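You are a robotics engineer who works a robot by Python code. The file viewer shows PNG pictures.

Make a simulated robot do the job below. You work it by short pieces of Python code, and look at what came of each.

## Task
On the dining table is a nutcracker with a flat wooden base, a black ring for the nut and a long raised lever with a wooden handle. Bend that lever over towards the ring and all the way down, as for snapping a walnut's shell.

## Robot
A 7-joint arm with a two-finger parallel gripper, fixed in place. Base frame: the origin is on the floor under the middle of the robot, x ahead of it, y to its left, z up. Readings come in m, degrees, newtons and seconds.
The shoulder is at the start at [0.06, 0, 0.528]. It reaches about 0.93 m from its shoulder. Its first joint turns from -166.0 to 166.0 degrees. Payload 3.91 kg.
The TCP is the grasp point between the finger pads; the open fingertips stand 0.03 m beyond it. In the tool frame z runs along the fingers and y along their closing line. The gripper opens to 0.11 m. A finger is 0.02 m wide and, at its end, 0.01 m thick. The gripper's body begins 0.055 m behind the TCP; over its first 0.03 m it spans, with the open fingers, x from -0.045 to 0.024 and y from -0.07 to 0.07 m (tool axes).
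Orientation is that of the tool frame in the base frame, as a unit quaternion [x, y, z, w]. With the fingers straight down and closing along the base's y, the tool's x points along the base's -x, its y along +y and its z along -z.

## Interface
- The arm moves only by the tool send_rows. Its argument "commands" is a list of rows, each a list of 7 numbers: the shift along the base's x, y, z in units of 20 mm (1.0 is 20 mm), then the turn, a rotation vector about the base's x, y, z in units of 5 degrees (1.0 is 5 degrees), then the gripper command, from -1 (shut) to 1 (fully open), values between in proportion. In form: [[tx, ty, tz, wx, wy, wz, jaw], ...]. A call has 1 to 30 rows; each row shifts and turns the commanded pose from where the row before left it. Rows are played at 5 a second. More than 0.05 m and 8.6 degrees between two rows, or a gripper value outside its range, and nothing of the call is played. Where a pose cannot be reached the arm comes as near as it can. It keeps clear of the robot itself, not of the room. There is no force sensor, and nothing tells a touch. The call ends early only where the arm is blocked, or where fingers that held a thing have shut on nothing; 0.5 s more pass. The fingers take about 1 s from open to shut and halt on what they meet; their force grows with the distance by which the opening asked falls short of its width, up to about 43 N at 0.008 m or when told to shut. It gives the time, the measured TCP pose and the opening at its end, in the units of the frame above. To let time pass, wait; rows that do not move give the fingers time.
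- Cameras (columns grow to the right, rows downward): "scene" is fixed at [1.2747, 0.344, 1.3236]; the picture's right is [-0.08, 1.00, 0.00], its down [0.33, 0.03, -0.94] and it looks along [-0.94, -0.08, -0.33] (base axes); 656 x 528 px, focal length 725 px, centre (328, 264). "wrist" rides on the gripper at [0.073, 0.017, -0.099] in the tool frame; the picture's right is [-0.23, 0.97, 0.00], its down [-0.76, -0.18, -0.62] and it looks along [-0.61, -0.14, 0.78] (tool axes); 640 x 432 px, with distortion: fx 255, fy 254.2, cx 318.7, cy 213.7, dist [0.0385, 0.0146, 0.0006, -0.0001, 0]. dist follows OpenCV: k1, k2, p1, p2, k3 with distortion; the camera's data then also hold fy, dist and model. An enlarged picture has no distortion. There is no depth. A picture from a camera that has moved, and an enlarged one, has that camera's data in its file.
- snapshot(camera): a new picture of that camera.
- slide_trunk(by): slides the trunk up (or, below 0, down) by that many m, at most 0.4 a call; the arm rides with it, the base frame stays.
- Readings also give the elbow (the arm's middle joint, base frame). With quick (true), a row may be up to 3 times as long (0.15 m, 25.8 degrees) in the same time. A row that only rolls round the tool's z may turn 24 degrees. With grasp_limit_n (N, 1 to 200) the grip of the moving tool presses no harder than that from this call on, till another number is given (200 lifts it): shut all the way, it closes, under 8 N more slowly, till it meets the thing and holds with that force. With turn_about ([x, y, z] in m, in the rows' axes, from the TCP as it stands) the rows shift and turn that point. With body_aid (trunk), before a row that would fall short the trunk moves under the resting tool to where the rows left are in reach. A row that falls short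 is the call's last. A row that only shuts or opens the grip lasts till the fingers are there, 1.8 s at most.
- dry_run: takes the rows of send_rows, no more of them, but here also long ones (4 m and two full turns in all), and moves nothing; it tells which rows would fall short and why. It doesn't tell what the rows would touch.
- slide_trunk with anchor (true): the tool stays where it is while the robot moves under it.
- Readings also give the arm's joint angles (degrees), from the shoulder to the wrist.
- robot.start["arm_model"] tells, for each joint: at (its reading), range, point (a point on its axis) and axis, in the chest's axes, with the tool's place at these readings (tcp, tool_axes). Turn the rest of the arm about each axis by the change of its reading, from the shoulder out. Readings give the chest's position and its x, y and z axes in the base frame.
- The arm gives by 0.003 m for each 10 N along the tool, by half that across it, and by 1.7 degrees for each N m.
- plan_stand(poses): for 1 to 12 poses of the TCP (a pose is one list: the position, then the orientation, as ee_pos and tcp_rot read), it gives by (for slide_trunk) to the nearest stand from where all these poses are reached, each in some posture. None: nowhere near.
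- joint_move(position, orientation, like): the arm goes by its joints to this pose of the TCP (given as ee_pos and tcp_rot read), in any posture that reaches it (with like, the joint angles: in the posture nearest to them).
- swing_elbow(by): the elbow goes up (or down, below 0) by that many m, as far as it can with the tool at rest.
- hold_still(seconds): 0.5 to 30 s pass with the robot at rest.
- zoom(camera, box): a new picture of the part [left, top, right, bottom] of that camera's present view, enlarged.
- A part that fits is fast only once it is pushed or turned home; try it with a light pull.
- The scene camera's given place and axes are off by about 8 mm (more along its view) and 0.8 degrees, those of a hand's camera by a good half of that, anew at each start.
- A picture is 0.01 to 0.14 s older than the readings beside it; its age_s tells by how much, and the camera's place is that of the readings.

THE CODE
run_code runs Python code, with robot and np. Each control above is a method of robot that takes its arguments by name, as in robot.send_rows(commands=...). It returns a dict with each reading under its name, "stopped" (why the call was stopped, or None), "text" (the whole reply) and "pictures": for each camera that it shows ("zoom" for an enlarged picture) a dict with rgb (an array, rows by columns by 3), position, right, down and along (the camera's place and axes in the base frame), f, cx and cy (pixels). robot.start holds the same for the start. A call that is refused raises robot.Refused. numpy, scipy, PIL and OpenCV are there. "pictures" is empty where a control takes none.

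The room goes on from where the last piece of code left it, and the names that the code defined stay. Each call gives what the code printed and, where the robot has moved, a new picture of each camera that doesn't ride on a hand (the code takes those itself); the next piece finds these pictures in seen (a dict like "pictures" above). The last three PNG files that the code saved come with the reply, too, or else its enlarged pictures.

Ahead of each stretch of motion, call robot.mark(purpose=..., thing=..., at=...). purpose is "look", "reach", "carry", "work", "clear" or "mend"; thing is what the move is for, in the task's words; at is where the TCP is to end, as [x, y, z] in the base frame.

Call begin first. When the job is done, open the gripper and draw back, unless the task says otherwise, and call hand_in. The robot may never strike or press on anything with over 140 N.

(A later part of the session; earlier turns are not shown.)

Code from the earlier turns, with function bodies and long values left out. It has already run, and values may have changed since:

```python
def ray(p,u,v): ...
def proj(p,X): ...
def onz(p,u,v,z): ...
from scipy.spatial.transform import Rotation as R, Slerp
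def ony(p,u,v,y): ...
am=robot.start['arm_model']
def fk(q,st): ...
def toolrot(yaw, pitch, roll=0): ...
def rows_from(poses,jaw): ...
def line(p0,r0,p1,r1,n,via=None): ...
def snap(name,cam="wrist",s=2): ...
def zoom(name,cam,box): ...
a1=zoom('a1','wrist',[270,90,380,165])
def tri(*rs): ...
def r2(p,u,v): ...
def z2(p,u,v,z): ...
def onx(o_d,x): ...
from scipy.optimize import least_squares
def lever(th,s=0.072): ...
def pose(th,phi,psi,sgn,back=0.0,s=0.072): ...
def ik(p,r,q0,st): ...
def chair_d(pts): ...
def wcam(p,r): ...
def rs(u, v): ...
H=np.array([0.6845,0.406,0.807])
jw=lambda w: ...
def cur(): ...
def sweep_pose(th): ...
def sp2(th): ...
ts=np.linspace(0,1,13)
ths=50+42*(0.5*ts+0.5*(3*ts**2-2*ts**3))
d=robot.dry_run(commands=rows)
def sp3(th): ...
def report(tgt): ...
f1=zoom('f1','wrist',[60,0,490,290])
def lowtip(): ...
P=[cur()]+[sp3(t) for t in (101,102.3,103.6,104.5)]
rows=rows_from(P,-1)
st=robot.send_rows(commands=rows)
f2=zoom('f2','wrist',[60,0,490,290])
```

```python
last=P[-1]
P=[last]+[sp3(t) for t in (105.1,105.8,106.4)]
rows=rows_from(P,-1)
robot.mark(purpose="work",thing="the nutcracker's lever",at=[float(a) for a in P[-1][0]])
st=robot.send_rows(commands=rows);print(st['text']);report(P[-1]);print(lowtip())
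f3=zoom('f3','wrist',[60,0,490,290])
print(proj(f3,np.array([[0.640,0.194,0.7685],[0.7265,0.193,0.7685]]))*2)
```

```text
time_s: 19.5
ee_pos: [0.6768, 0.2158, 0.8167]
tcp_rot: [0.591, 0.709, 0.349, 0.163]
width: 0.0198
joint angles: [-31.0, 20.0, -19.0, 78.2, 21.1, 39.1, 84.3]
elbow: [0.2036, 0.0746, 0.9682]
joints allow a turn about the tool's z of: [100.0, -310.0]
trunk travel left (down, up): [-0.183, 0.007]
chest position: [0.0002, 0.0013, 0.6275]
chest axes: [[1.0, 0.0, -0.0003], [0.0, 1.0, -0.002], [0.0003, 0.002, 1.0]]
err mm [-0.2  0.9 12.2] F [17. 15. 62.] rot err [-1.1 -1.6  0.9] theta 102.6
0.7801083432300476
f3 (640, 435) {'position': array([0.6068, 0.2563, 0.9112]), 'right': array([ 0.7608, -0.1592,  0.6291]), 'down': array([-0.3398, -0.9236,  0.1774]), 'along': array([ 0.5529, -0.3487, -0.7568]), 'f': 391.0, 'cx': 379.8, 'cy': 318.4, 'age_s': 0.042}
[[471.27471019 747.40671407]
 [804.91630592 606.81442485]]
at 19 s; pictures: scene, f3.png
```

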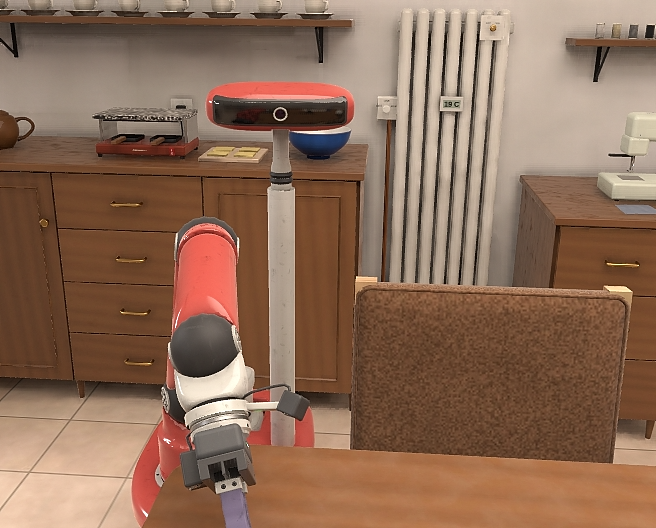

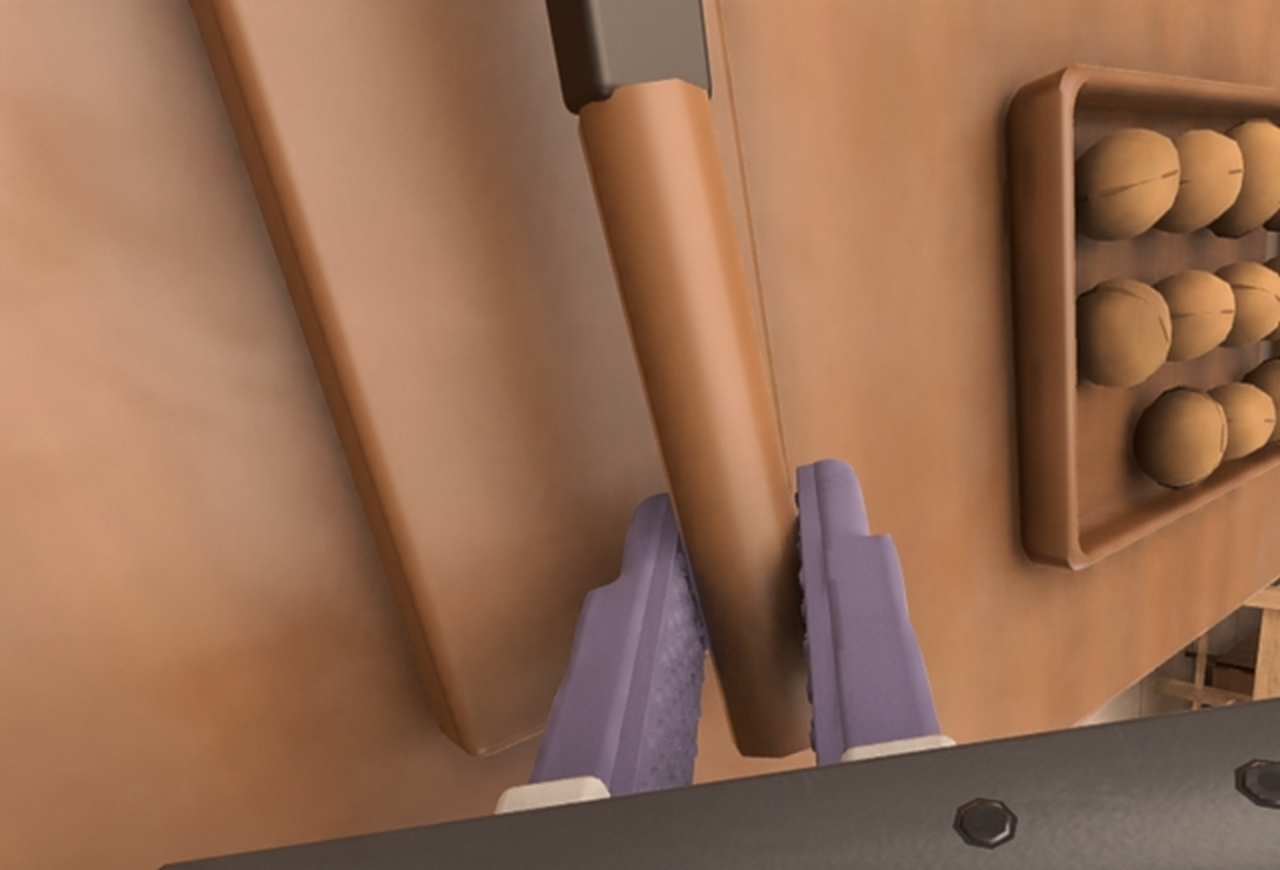

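```python
def jac(q,st):
    q=np.array(q,float);p0,T0=fk(q,st);Jm=np.zeros((6,7))
    for i in range(7):
        d=np.zeros(7);d[i]=0.01;p,T=fk(q+d,st)
        Jm[:3,i]=(p[-1]-p0[-1])/np.radians(.01);Jm[3:,i]=R.from_matrix(T@T0.T).as_rotvec()/np.radians(.01)
    return Jm
def jac(q,st):
    pts=[np.array(p) for p in am['point']]+[np.array(am['tcp'])];ax=[np.array(a)/np.linalg.norm(a) for a in am['axis']]
    for i in range(7):
        Ri=R.from_rotvec(ax[i]*np.radians(q[i]-am['at'][i]))
        for j in range(i+1,8): pts[j]=pts[i]+Ri.apply(pts[j]-pts[i])
        for j in range(i+1,7): ax[j]=Ri.apply(ax[j])
    return np.array([np.r_[np.cross(ax[i],pts[7]-pts[i]),ax[i]] for i in range(7)]).T
Js=jac(am['at'],robot.start);Jn=jac(st['joint angles'],st)
e=np.r_[np.array([-0.5,0.6,11.8])/1000,np.radians([-1.5,-1.6,1.1])]
for K in ([850,850,850,850,850,850,35],[1500,1500,800,520,500,500,35],[3000,3000,1000,410,400,400,35]):
    Ci=np.diag(1/np.array(K,float));Cs=Js@Ci@Js.T;Cn=Jn@Ci@Jn.T
    print(K,'start mm/N',(np.diag(Cs)[:3]*1000).round(2),'now z col',(Cn[:3,2]*1000).round(2),np.degrees(Cn[3:,2]).round(3),'wrench',np.linalg.solve(Cn,e).round(1),'F only',np.linalg.solve(Cn[:3,:3],e[:3]).round(1))
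```

```text
[850, 850, 850, 850, 850, 850, 35] start mm/N [0.16 0.37 0.29] now z col [-0.02 -0.05  0.78] [ 0.032 -0.077 -0.002] wrench [  2.3  57.9  68.6 -36.1  14.4 -26.3] F only [ 1.4  2.1 15.2]
[1500, 1500, 800, 520, 500, 500, 35] start mm/N [0.16 0.34 0.29] now z col [0.1  0.01 0.77] [ 0.03  -0.088 -0.002] wrench [-30.9  37.8  41.7 -23.7   3.8 -19.6] F only [-19.   -4.6  17.9]
[3000, 3000, 1000, 410, 400, 400, 35] start mm/N [0.15 0.28 0.3 ] now z col [0.18 0.06 0.77] [ 0.029 -0.095 -0.   ] wrench [-78.8  27.2  33.5 -19.4  -4.8 -19.4] F only [-42.7 -12.5  26.2]
at 19 s; pictures: none, as the robot has not moved
```

```python
last=P[-1]
P=[(last[0]+np.array([0,0,-dz]),last[1]) for dz in (0,0.003,0.006,0.009,0.011)]
rows=rows_from(P,-1)
robot.mark(purpose="work",thing="the nutcracker's lever",at=[float(a) for a in P[-1][0]])
st=robot.send_rows(commands=rows);print(st['text'],st['stopped']);report(P[-1]);print(lowtip())
f4=zoom('f4','wrist',[60,0,490,290])
print(proj(f4,np.array([[0.640,0.194,0.7685],[0.7265,0.193,0.7685]]))*2)
```

```text
time_s: 20.4
ee_pos: [0.6767, 0.2151, 0.8162]
tcp_rot: [0.589, 0.706, 0.357, 0.164]
width: 0.0198
joint angles: [-30.6, 19.9, -18.5, 79.1, 21.9, 37.7, 83.5]
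elbow: [0.2056, 0.0731, 0.9681]
joints allow a turn about the tool's z of: [100.0, -310.0]
trunk travel left (down, up): [-0.183, 0.007]
chest position: [-0.0001, 0.0013, 0.6278]
chest axes: [[1.0, 0.0001, 0.0013], [-0.0001, 1.0, -0.0014], [-0.0013, 0.0014, 1.0]] None
err mm [-0.3  0.2 22.7] F [ 33.  18. 115.] rot err [-0.5 -2.3  0.9] theta 102.7
0.779693188570194
f4 (640, 435) {'position': array([0.6047, 0.2537, 0.9089]), 'right': array([ 0.7538, -0.1645,  0.6362]), 'down': array([-0.3409, -0.9256,  0.1646]), 'along': array([ 0.5617, -0.3409, -0.7538]), 'f': 391.0, 'cx': 379.8, 'cy': 318.4, 'age_s': 0.055}
[[476.32378536 744.52790923]
 [809.6450819  602.91298206]]
at 20 s; pictures: scene, f4.png
```

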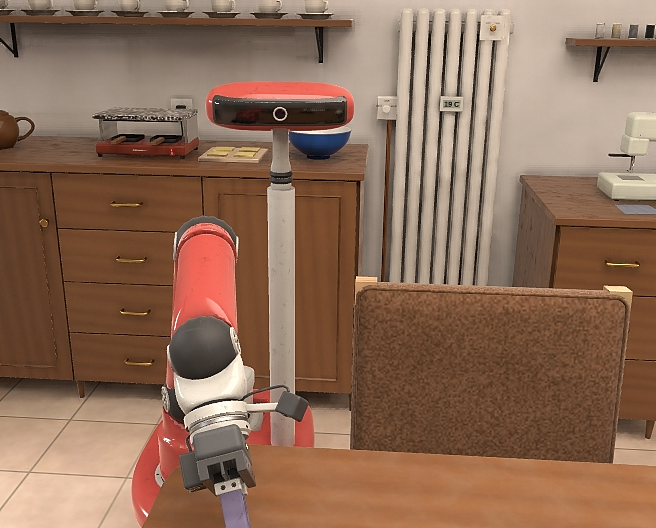

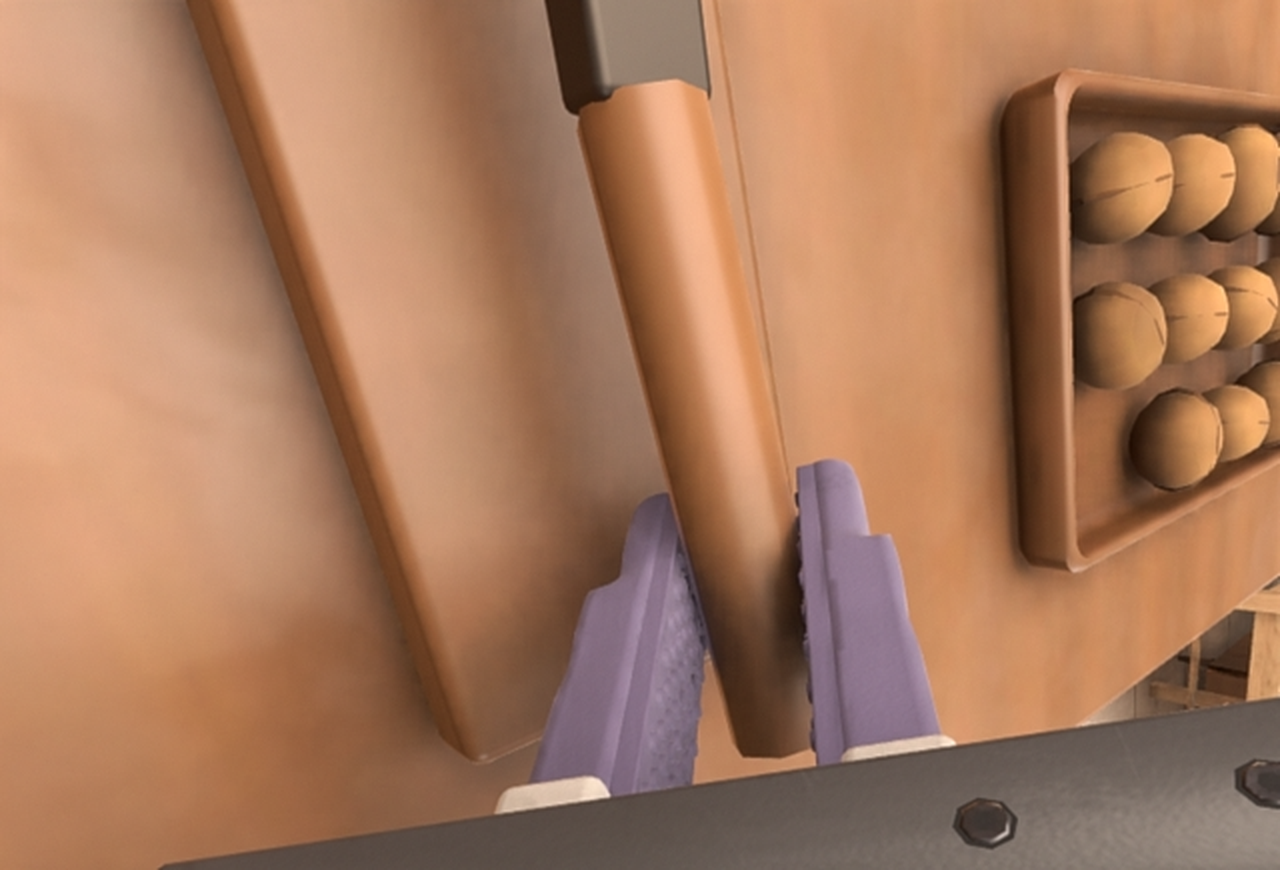

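```python
last=P[-1]
p0,r0=sp3(102.6);zt=r0.apply([0,0,1])
A=line(*last,p0,r0,3)
pe=np.array([0.57,0.22,0.875]);re=R.from_euler('z',42,degrees=True)*r0
B=[(p0,r0),(p0-0.008*zt,r0),(p0-0.022*zt,r0),(p0-0.04*zt,r0)]
Cc=line(p0-0.04*zt,r0,pe,re,7,via=p0-0.08*zt)[1:]
P=A+B+Cc
jaws=[-1,-1,-1,jw(0.033),jw(0.036),jw(0.042),jw(0.05)]+[jw(w) for w in np.linspace(0.058,0.11,7)]
rows=rows_from(P,[min(j,1) for j in jaws])
print(proj(wcam(pe,re),np.array([[0.684,0.362,0.785],H,lever(102.5,0.104)[0]])))
d=robot.dry_run(commands=rows);print(d['text'],np.linalg.norm(np.array(rows)[:,3:6],axis=1).max()*5)
if 'every row' in d['text']:
    robot.mark(purpose="clear",thing="the nutcracker's lever",at=[float(a) for a in pe])
    st=robot.send_rows(commands=rows);print(st['text'],st['stopped'])
    g1=snap('g1')
    u,v=proj(g1,np.array([[0.684,0.372,0.79]]))[0]
    g2=zoom('g2','wrist',[int(u-60),max(0,int(v-42)),int(u+60),max(0,int(v-42))+84])
    print(proj(g1,np.array([lever(102.5,s)[0] for s in (0,0.104)]))*2)
```

```text
[[393.92234932 109.52680265]
 [430.76265122  68.13592043]
 [344.88380402 270.91460748]]
every row is in reach 7.469387755102037
time_s: 23.9
ee_pos: [0.5683, 0.2181, 0.8749]
tcp_rot: [0.297, 0.882, 0.362, 0.043]
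width: 0.1098
joint angles: [-19.1, 11.5, -9.2, 78.4, 38.9, 66.9, 39.5]
elbow: [0.1663, 0.0337, 0.9853]
joints allow a turn about the tool's z of: [130.0, -210.0]
trunk travel left (down, up): [-0.183, 0.007]
chest position: [0.0015, 0.0008, 0.6267]
chest axes: [[1.0, 0.0, -0.0018], [0.0, 1.0, -0.0018], [0.0018, 0.0018, 1.0]] None
g2 (640, 435) {'position': array([0.4877, 0.2104, 0.9685]), 'right': array([0.665 , 0.4202, 0.6174]), 'down': array([ 0.355 , -0.9052,  0.2337]), 'along': array([ 0.6571,  0.0637, -0.7511]), 'f': 1336.6, 'cx': -104.8, 'cy': 796.2, 'age_s': 0.027}
[[755.6062096  346.72917112]
 [688.50717492 542.02739709]]
at 24 s; pictures: scene, g1.png, g2.png
```

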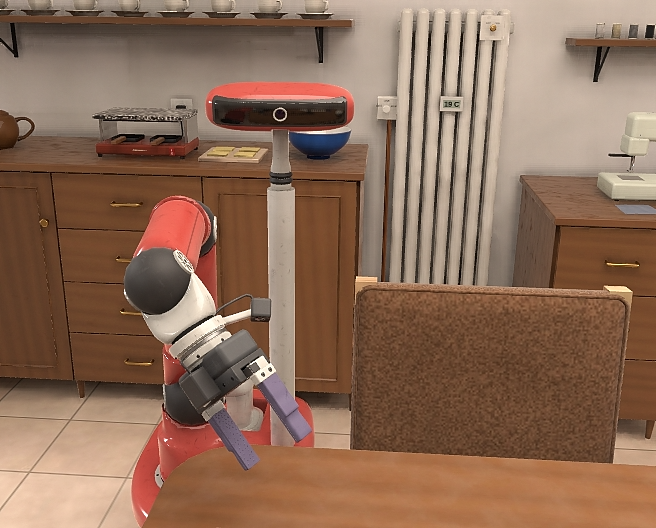

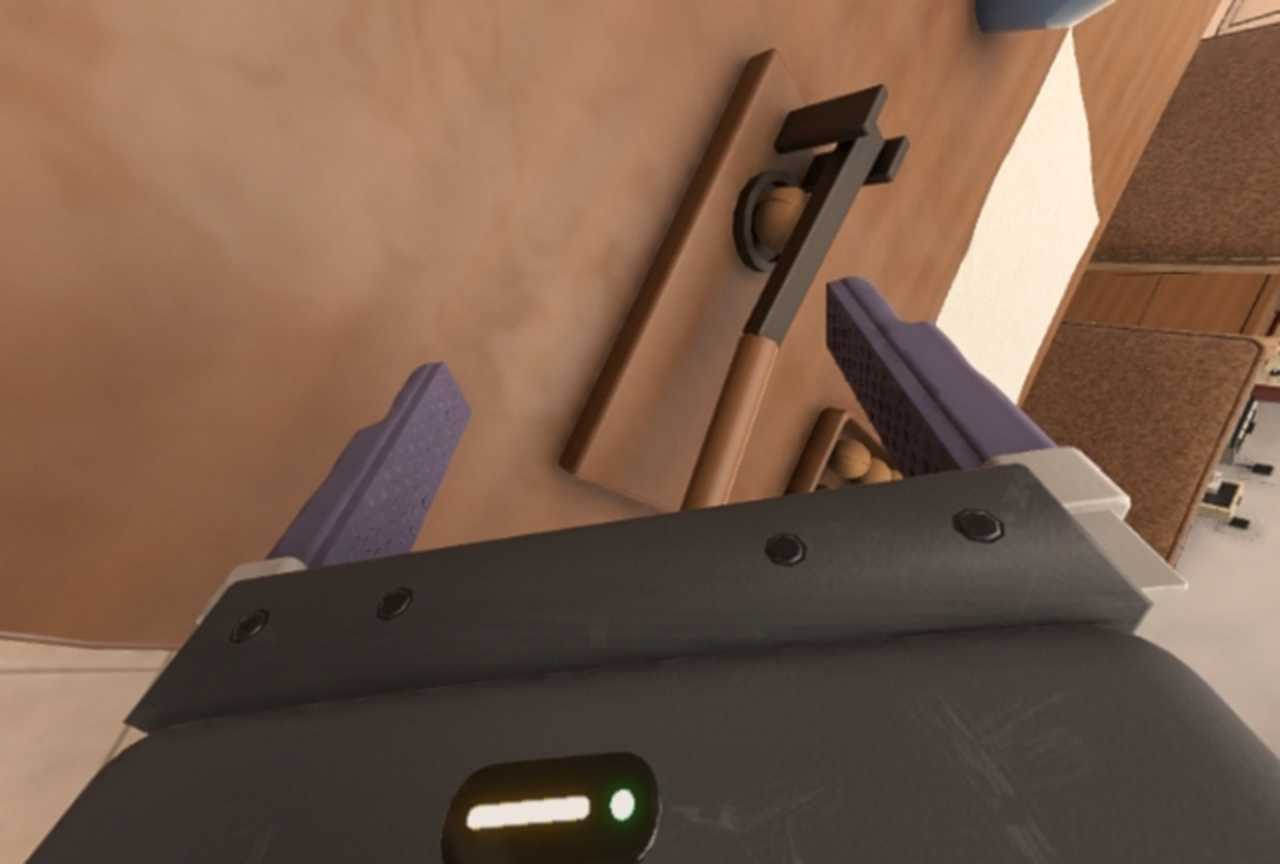

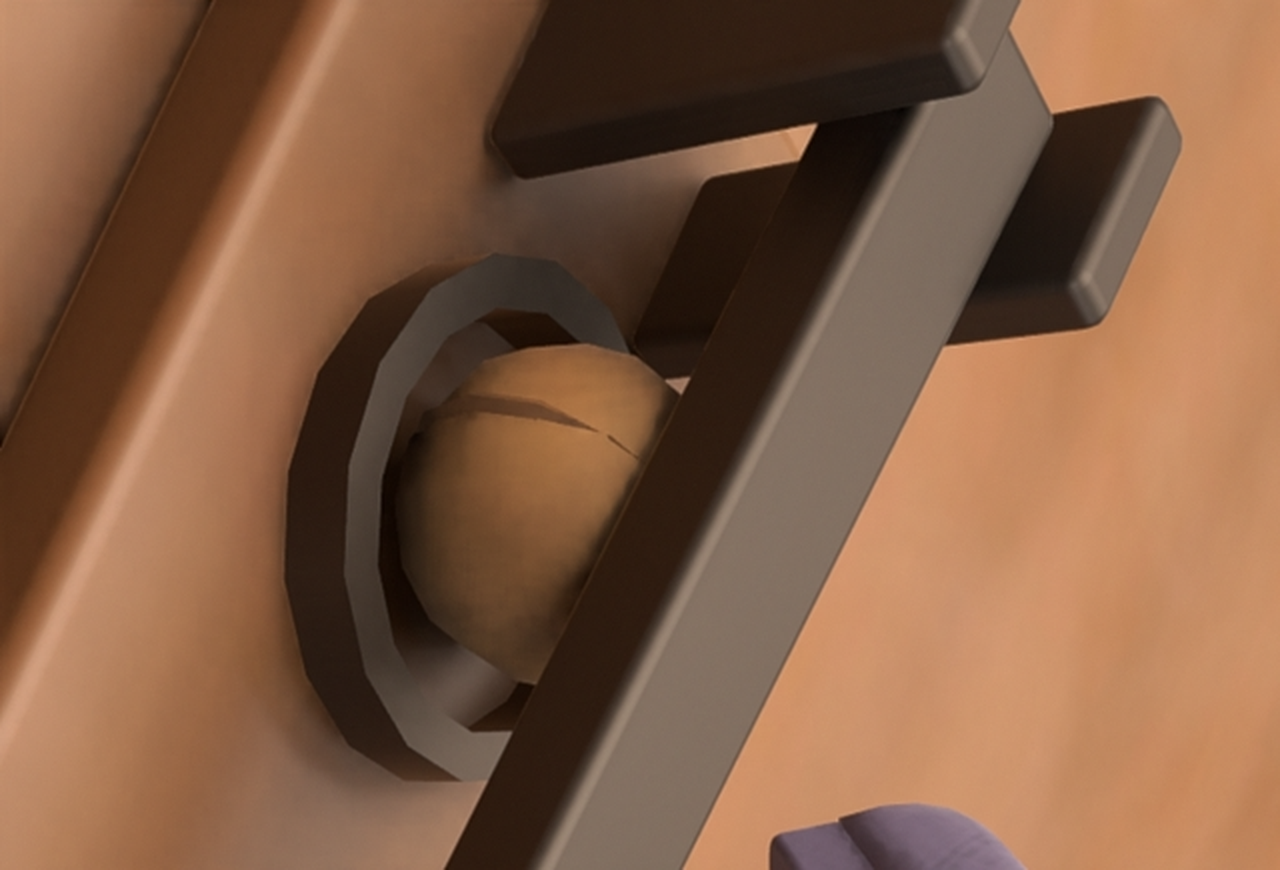

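```python
print('post top near corner',tri(r2(a1,779,607),r2(g2,955,40)),'far post',tri(r2(a1,629,729),r2(g2,1080,285)),tri(r2(a1,600,755),r2(g2,1103,325)))
print('post bottom',tri(r2(a1,733,305),r2(g2,490,135)),tri(r2(a1,590,438),r2(g2,636,343)))
print('base corners now',z2(g1,558,464,0.75),z2(g1,753,56,0.75),z2(g1,576,474,0.7685),z2(g1,774,48,0.7685))
print('posts bottom now',z2(g2,490,135,0.7685),z2(g2,520,180,0.7685),z2(g2,636,343,0.7685))
xc2=(z2(g2,520,180,0.7685)[0]+z2(g2,636,343,0.7685)[0])/2
xc1=(z2(a1,702,330,0.7685)[0]+z2(a1,590,438,0.7685)[0])/2
sh=(z2(g2,490,135,0.7685)+z2(g2,636,343,0.7685)-z2(a1,733,305,0.7685)-z2(a1,590,438,0.7685))/2
print(xc1,xc2,sh)
for hw in (0.009,0.0095,0.01):
    print(hw,'under',onx(r2(g2,818,125),xc2-hw),onx(r2(g2,444,868),xc2-hw),'top near',onx(r2(g2,922,103),xc2-hw),onx(r2(g2,543,868),xc2-hw),'top far',onx(r2(g2,1053,122),xc2+hw),onx(r2(g2,682,868),xc2+hw))
o1=[(349,400),(355,360),(372,322),(400,283),(440,256),(490,248),(535,262),(570,298),(590,340),(594,390),(583,435),(555,475),(510,508),(460,520),(420,513),(385,492),(358,452)]
o2=[(678,392),(635,357),(580,344),(520,348),(475,372),(425,415),(400,470),(397,520),(408,575),(440,630),(490,668),(525,684)]
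rs_=[r2(a1,*p) for p in o1]+[(r2(g2,*p)[0]-sh,r2(g2,*p)[1]) for p in o2]
def res(x):
    c=x[:3];a=np.array([np.sin(x[5]),np.sin(x[6]),1.]);a/=np.linalg.norm(a)
    M=np.eye(3)/x[3]+np.outer(a,a)*(1/x[4]-1/x[3]);out=[]
    for o,d in rs_:
        oo=M@(o-c);dd=M@d;dd/=np.linalg.norm(dd);out.append((np.linalg.norm(np.cross(oo,dd))-1)*16)
    return np.r_[out,0.2*x[5:]]
s=least_squares(res,[0.685,0.363,0.785,0.016,0.017,0,0],x_scale=[.001]*5+[.1,.1]);print(s.x.round(4),np.abs(s.fun).max())
g3=zoom('g3','wrist',[260,10,480,260])
```

```text
post top near corner (array([0.6642, 0.3943, 0.8213]), [0.0001, 0.0001]) far post (array([0.6933, 0.3919, 0.8234]), [0.0002, 0.0002]) (array([0.7027, 0.3949, 0.8211]), [0.0, 0.0])
post bottom (array([0.6695, 0.401 , 0.7641]), [0.0004, 0.0004]) (array([0.6925, 0.3918, 0.7745]), [0.0004, 0.0004])
base corners now [0.6401 0.1928 0.75  ] [0.6418 0.4347 0.75  ] [0.6394 0.1931 0.7685] [0.6384 0.4292 0.7685]
posts bottom now [0.6656 0.3965 0.7685] [0.6721 0.3964 0.7685] [0.6987 0.3968 0.7685]
0.685 0.6854 [ 0.0002  -0.00095  0.     ]
0.009 under [0.6764 0.4002 0.7997] [0.6764 0.3178 0.7955] top near [0.6764 0.4004 0.8106] [0.6764 0.3182 0.8069] top far [0.6944 0.4129 0.8119] [0.6944 0.329  0.8078]
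0.0095 under [0.6759 0.3997 0.8002] [0.6759 0.3175 0.7959] top near [0.6759 0.3999 0.811 ] [0.6759 0.3179 0.8073] top far [0.6949 0.4134 0.8115] [0.6949 0.3293 0.8074]
0.01 under [0.6754 0.3992 0.8006] [0.6754 0.3172 0.7964] top near [0.6754 0.3994 0.8114] [0.6754 0.3176 0.8078] top far [0.6954 0.4139 0.8111] [0.6954 0.3296 0.807 ]
[ 0.688   0.367   0.7794  0.0161  0.0205  0.108  -0.6438] 0.3361947889809045
g3 (640, 435) {'position': array([0.4877, 0.2104, 0.9685]), 'right': array([0.665 , 0.4202, 0.6174]), 'down': array([ 0.355 , -0.9052,  0.2337]), 'along': array([ 0.6571,  0.0637, -0.7511]), 'f': 453.4, 'cx': 231.1, 'cy': 352.9, 'age_s': 0.027}
at 24 s; pictures: g3.png
```

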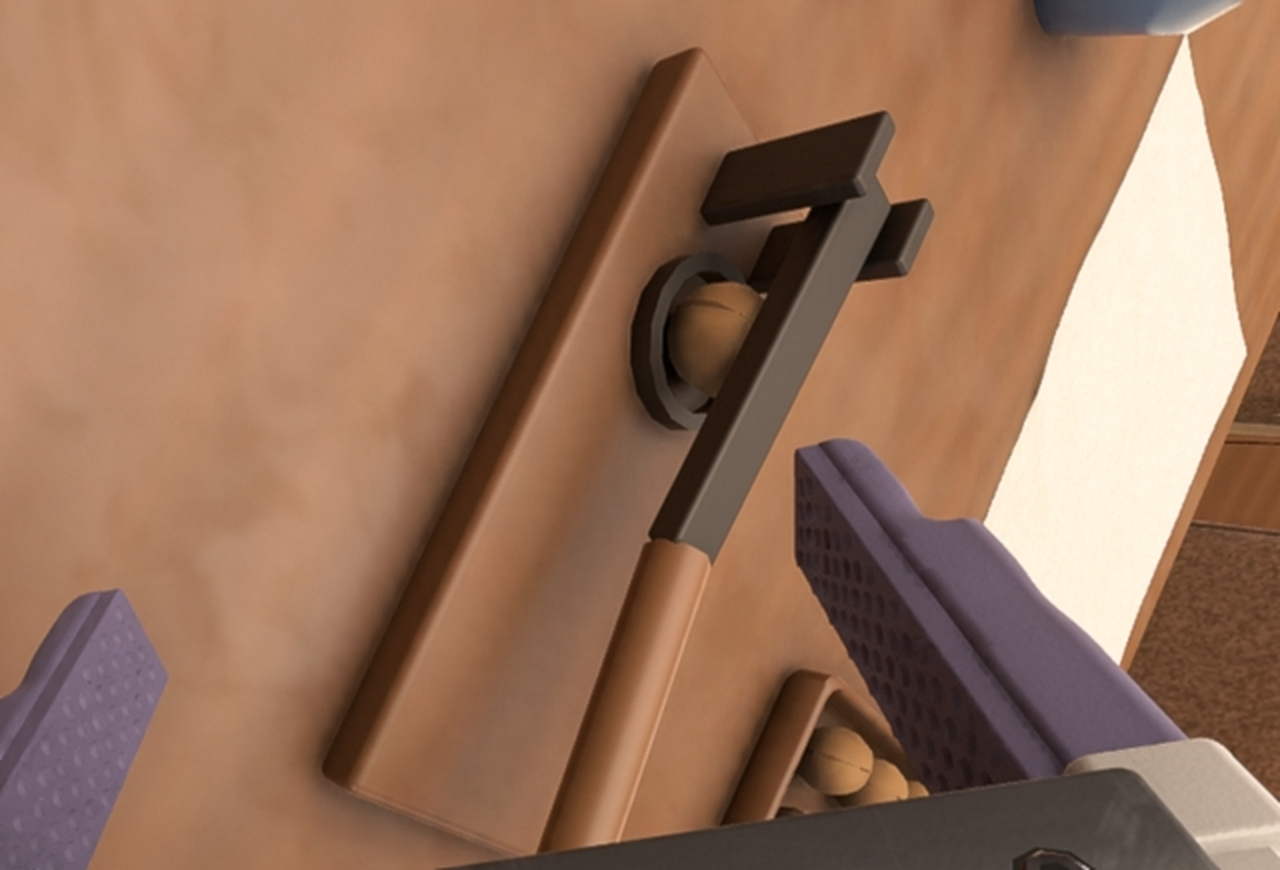

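```python
ring1=[(276,322),(308,268),(362,227),(432,205),(506,202),(574,223),(628,262),(655,315),(650,365),(620,412),(302,420),(277,375)]
ring2=[(497,254),(432,285),(380,365),(350,470),(345,575),(362,665),(402,740),(458,781),(556,261),(605,302)]
def circ(Pn):
    s=least_squares(lambda x:np.linalg.norm(Pn[:,:2]-x[:2],axis=1)-x[2],[0.685,0.36,0.024]);return s.x.round(4)
for zr in (0.775,0.777,0.779):
    print(zr,circ(np.array([z2(a1,*p,zr) for p in ring1])),circ(np.array([z2(g2,*p,zr) for p in ring2])))
for x0 in ([0.016,0.018,0,0],[0.0165,0.015,0,0],[0.016,0.019,3,-3]):
  for w in (0.2,0.01):
    def res2(x):
        c=np.r_[0.685,x[:2]];a=np.array([x[4],x[5],1.]);a/=np.linalg.norm(a)
        M=np.eye(3)/x[2]+np.outer(a,a)*(1/x[3]-1/x[2]);out=[]
        for o,d in rs_:
            oo=M@(o-c);dd=M@d;dd/=np.linalg.norm(dd);out.append((np.linalg.norm(np.cross(oo,dd))-1)*16)
        res2.top=np.linalg.norm(np.linalg.inv(M)[2])
        return np.r_[out,w*x[4:]]
    s=least_squares(res2,[0.363,0.785]+x0,x_scale=[.001]*4+[.1,.1]);res2(s.x)
    print(s.x.round(4),'top',round(s.x[1]+res2.top,4),'bottom',round(s.x[1]-res2.top,4),np.abs(s.fun).max().round(2))
```

```text
0.775 [0.6861 0.3649 0.0264] [0.6859 0.3638 0.0266]
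0.777 [0.6844 0.3634 0.0262] [0.6839 0.3622 0.0263]
0.779 [0.6826 0.3618 0.026 ] [0.6819 0.3606 0.026 ]
[ 0.3645  0.7825  0.0159  0.0248 -0.1955 -0.6552] top 0.8048 bottom 0.7602 0.41
[ 3.64100e-01  7.82800e-01  1.81000e-02  1.34000e-02 -4.23110e+00
 -1.34173e+01] top 0.8008 bottom 0.7647 0.63
[ 0.3645  0.7829  0.0181  0.0139 -0.6438  0.362 ] top 0.7984 bottom 0.7674 0.59
[ 0.3645  0.7829  0.0181  0.0144 -0.6253  0.4361] top 0.7987 bottom 0.767 0.59
[ 0.3645  0.7829  0.0181  0.0139 -0.6439  0.3619] top 0.7984 bottom 0.7674 0.59
[ 3.64200e-01  7.83000e-01  1.59000e-02  2.01000e-02 -1.88178e+01
 -4.24450e+00] top 0.7989 bottom 0.7671 0.72
at 24 s; pictures: none, as the robot has not moved
```

Request:
hand_in()

```text
Handed in.
```

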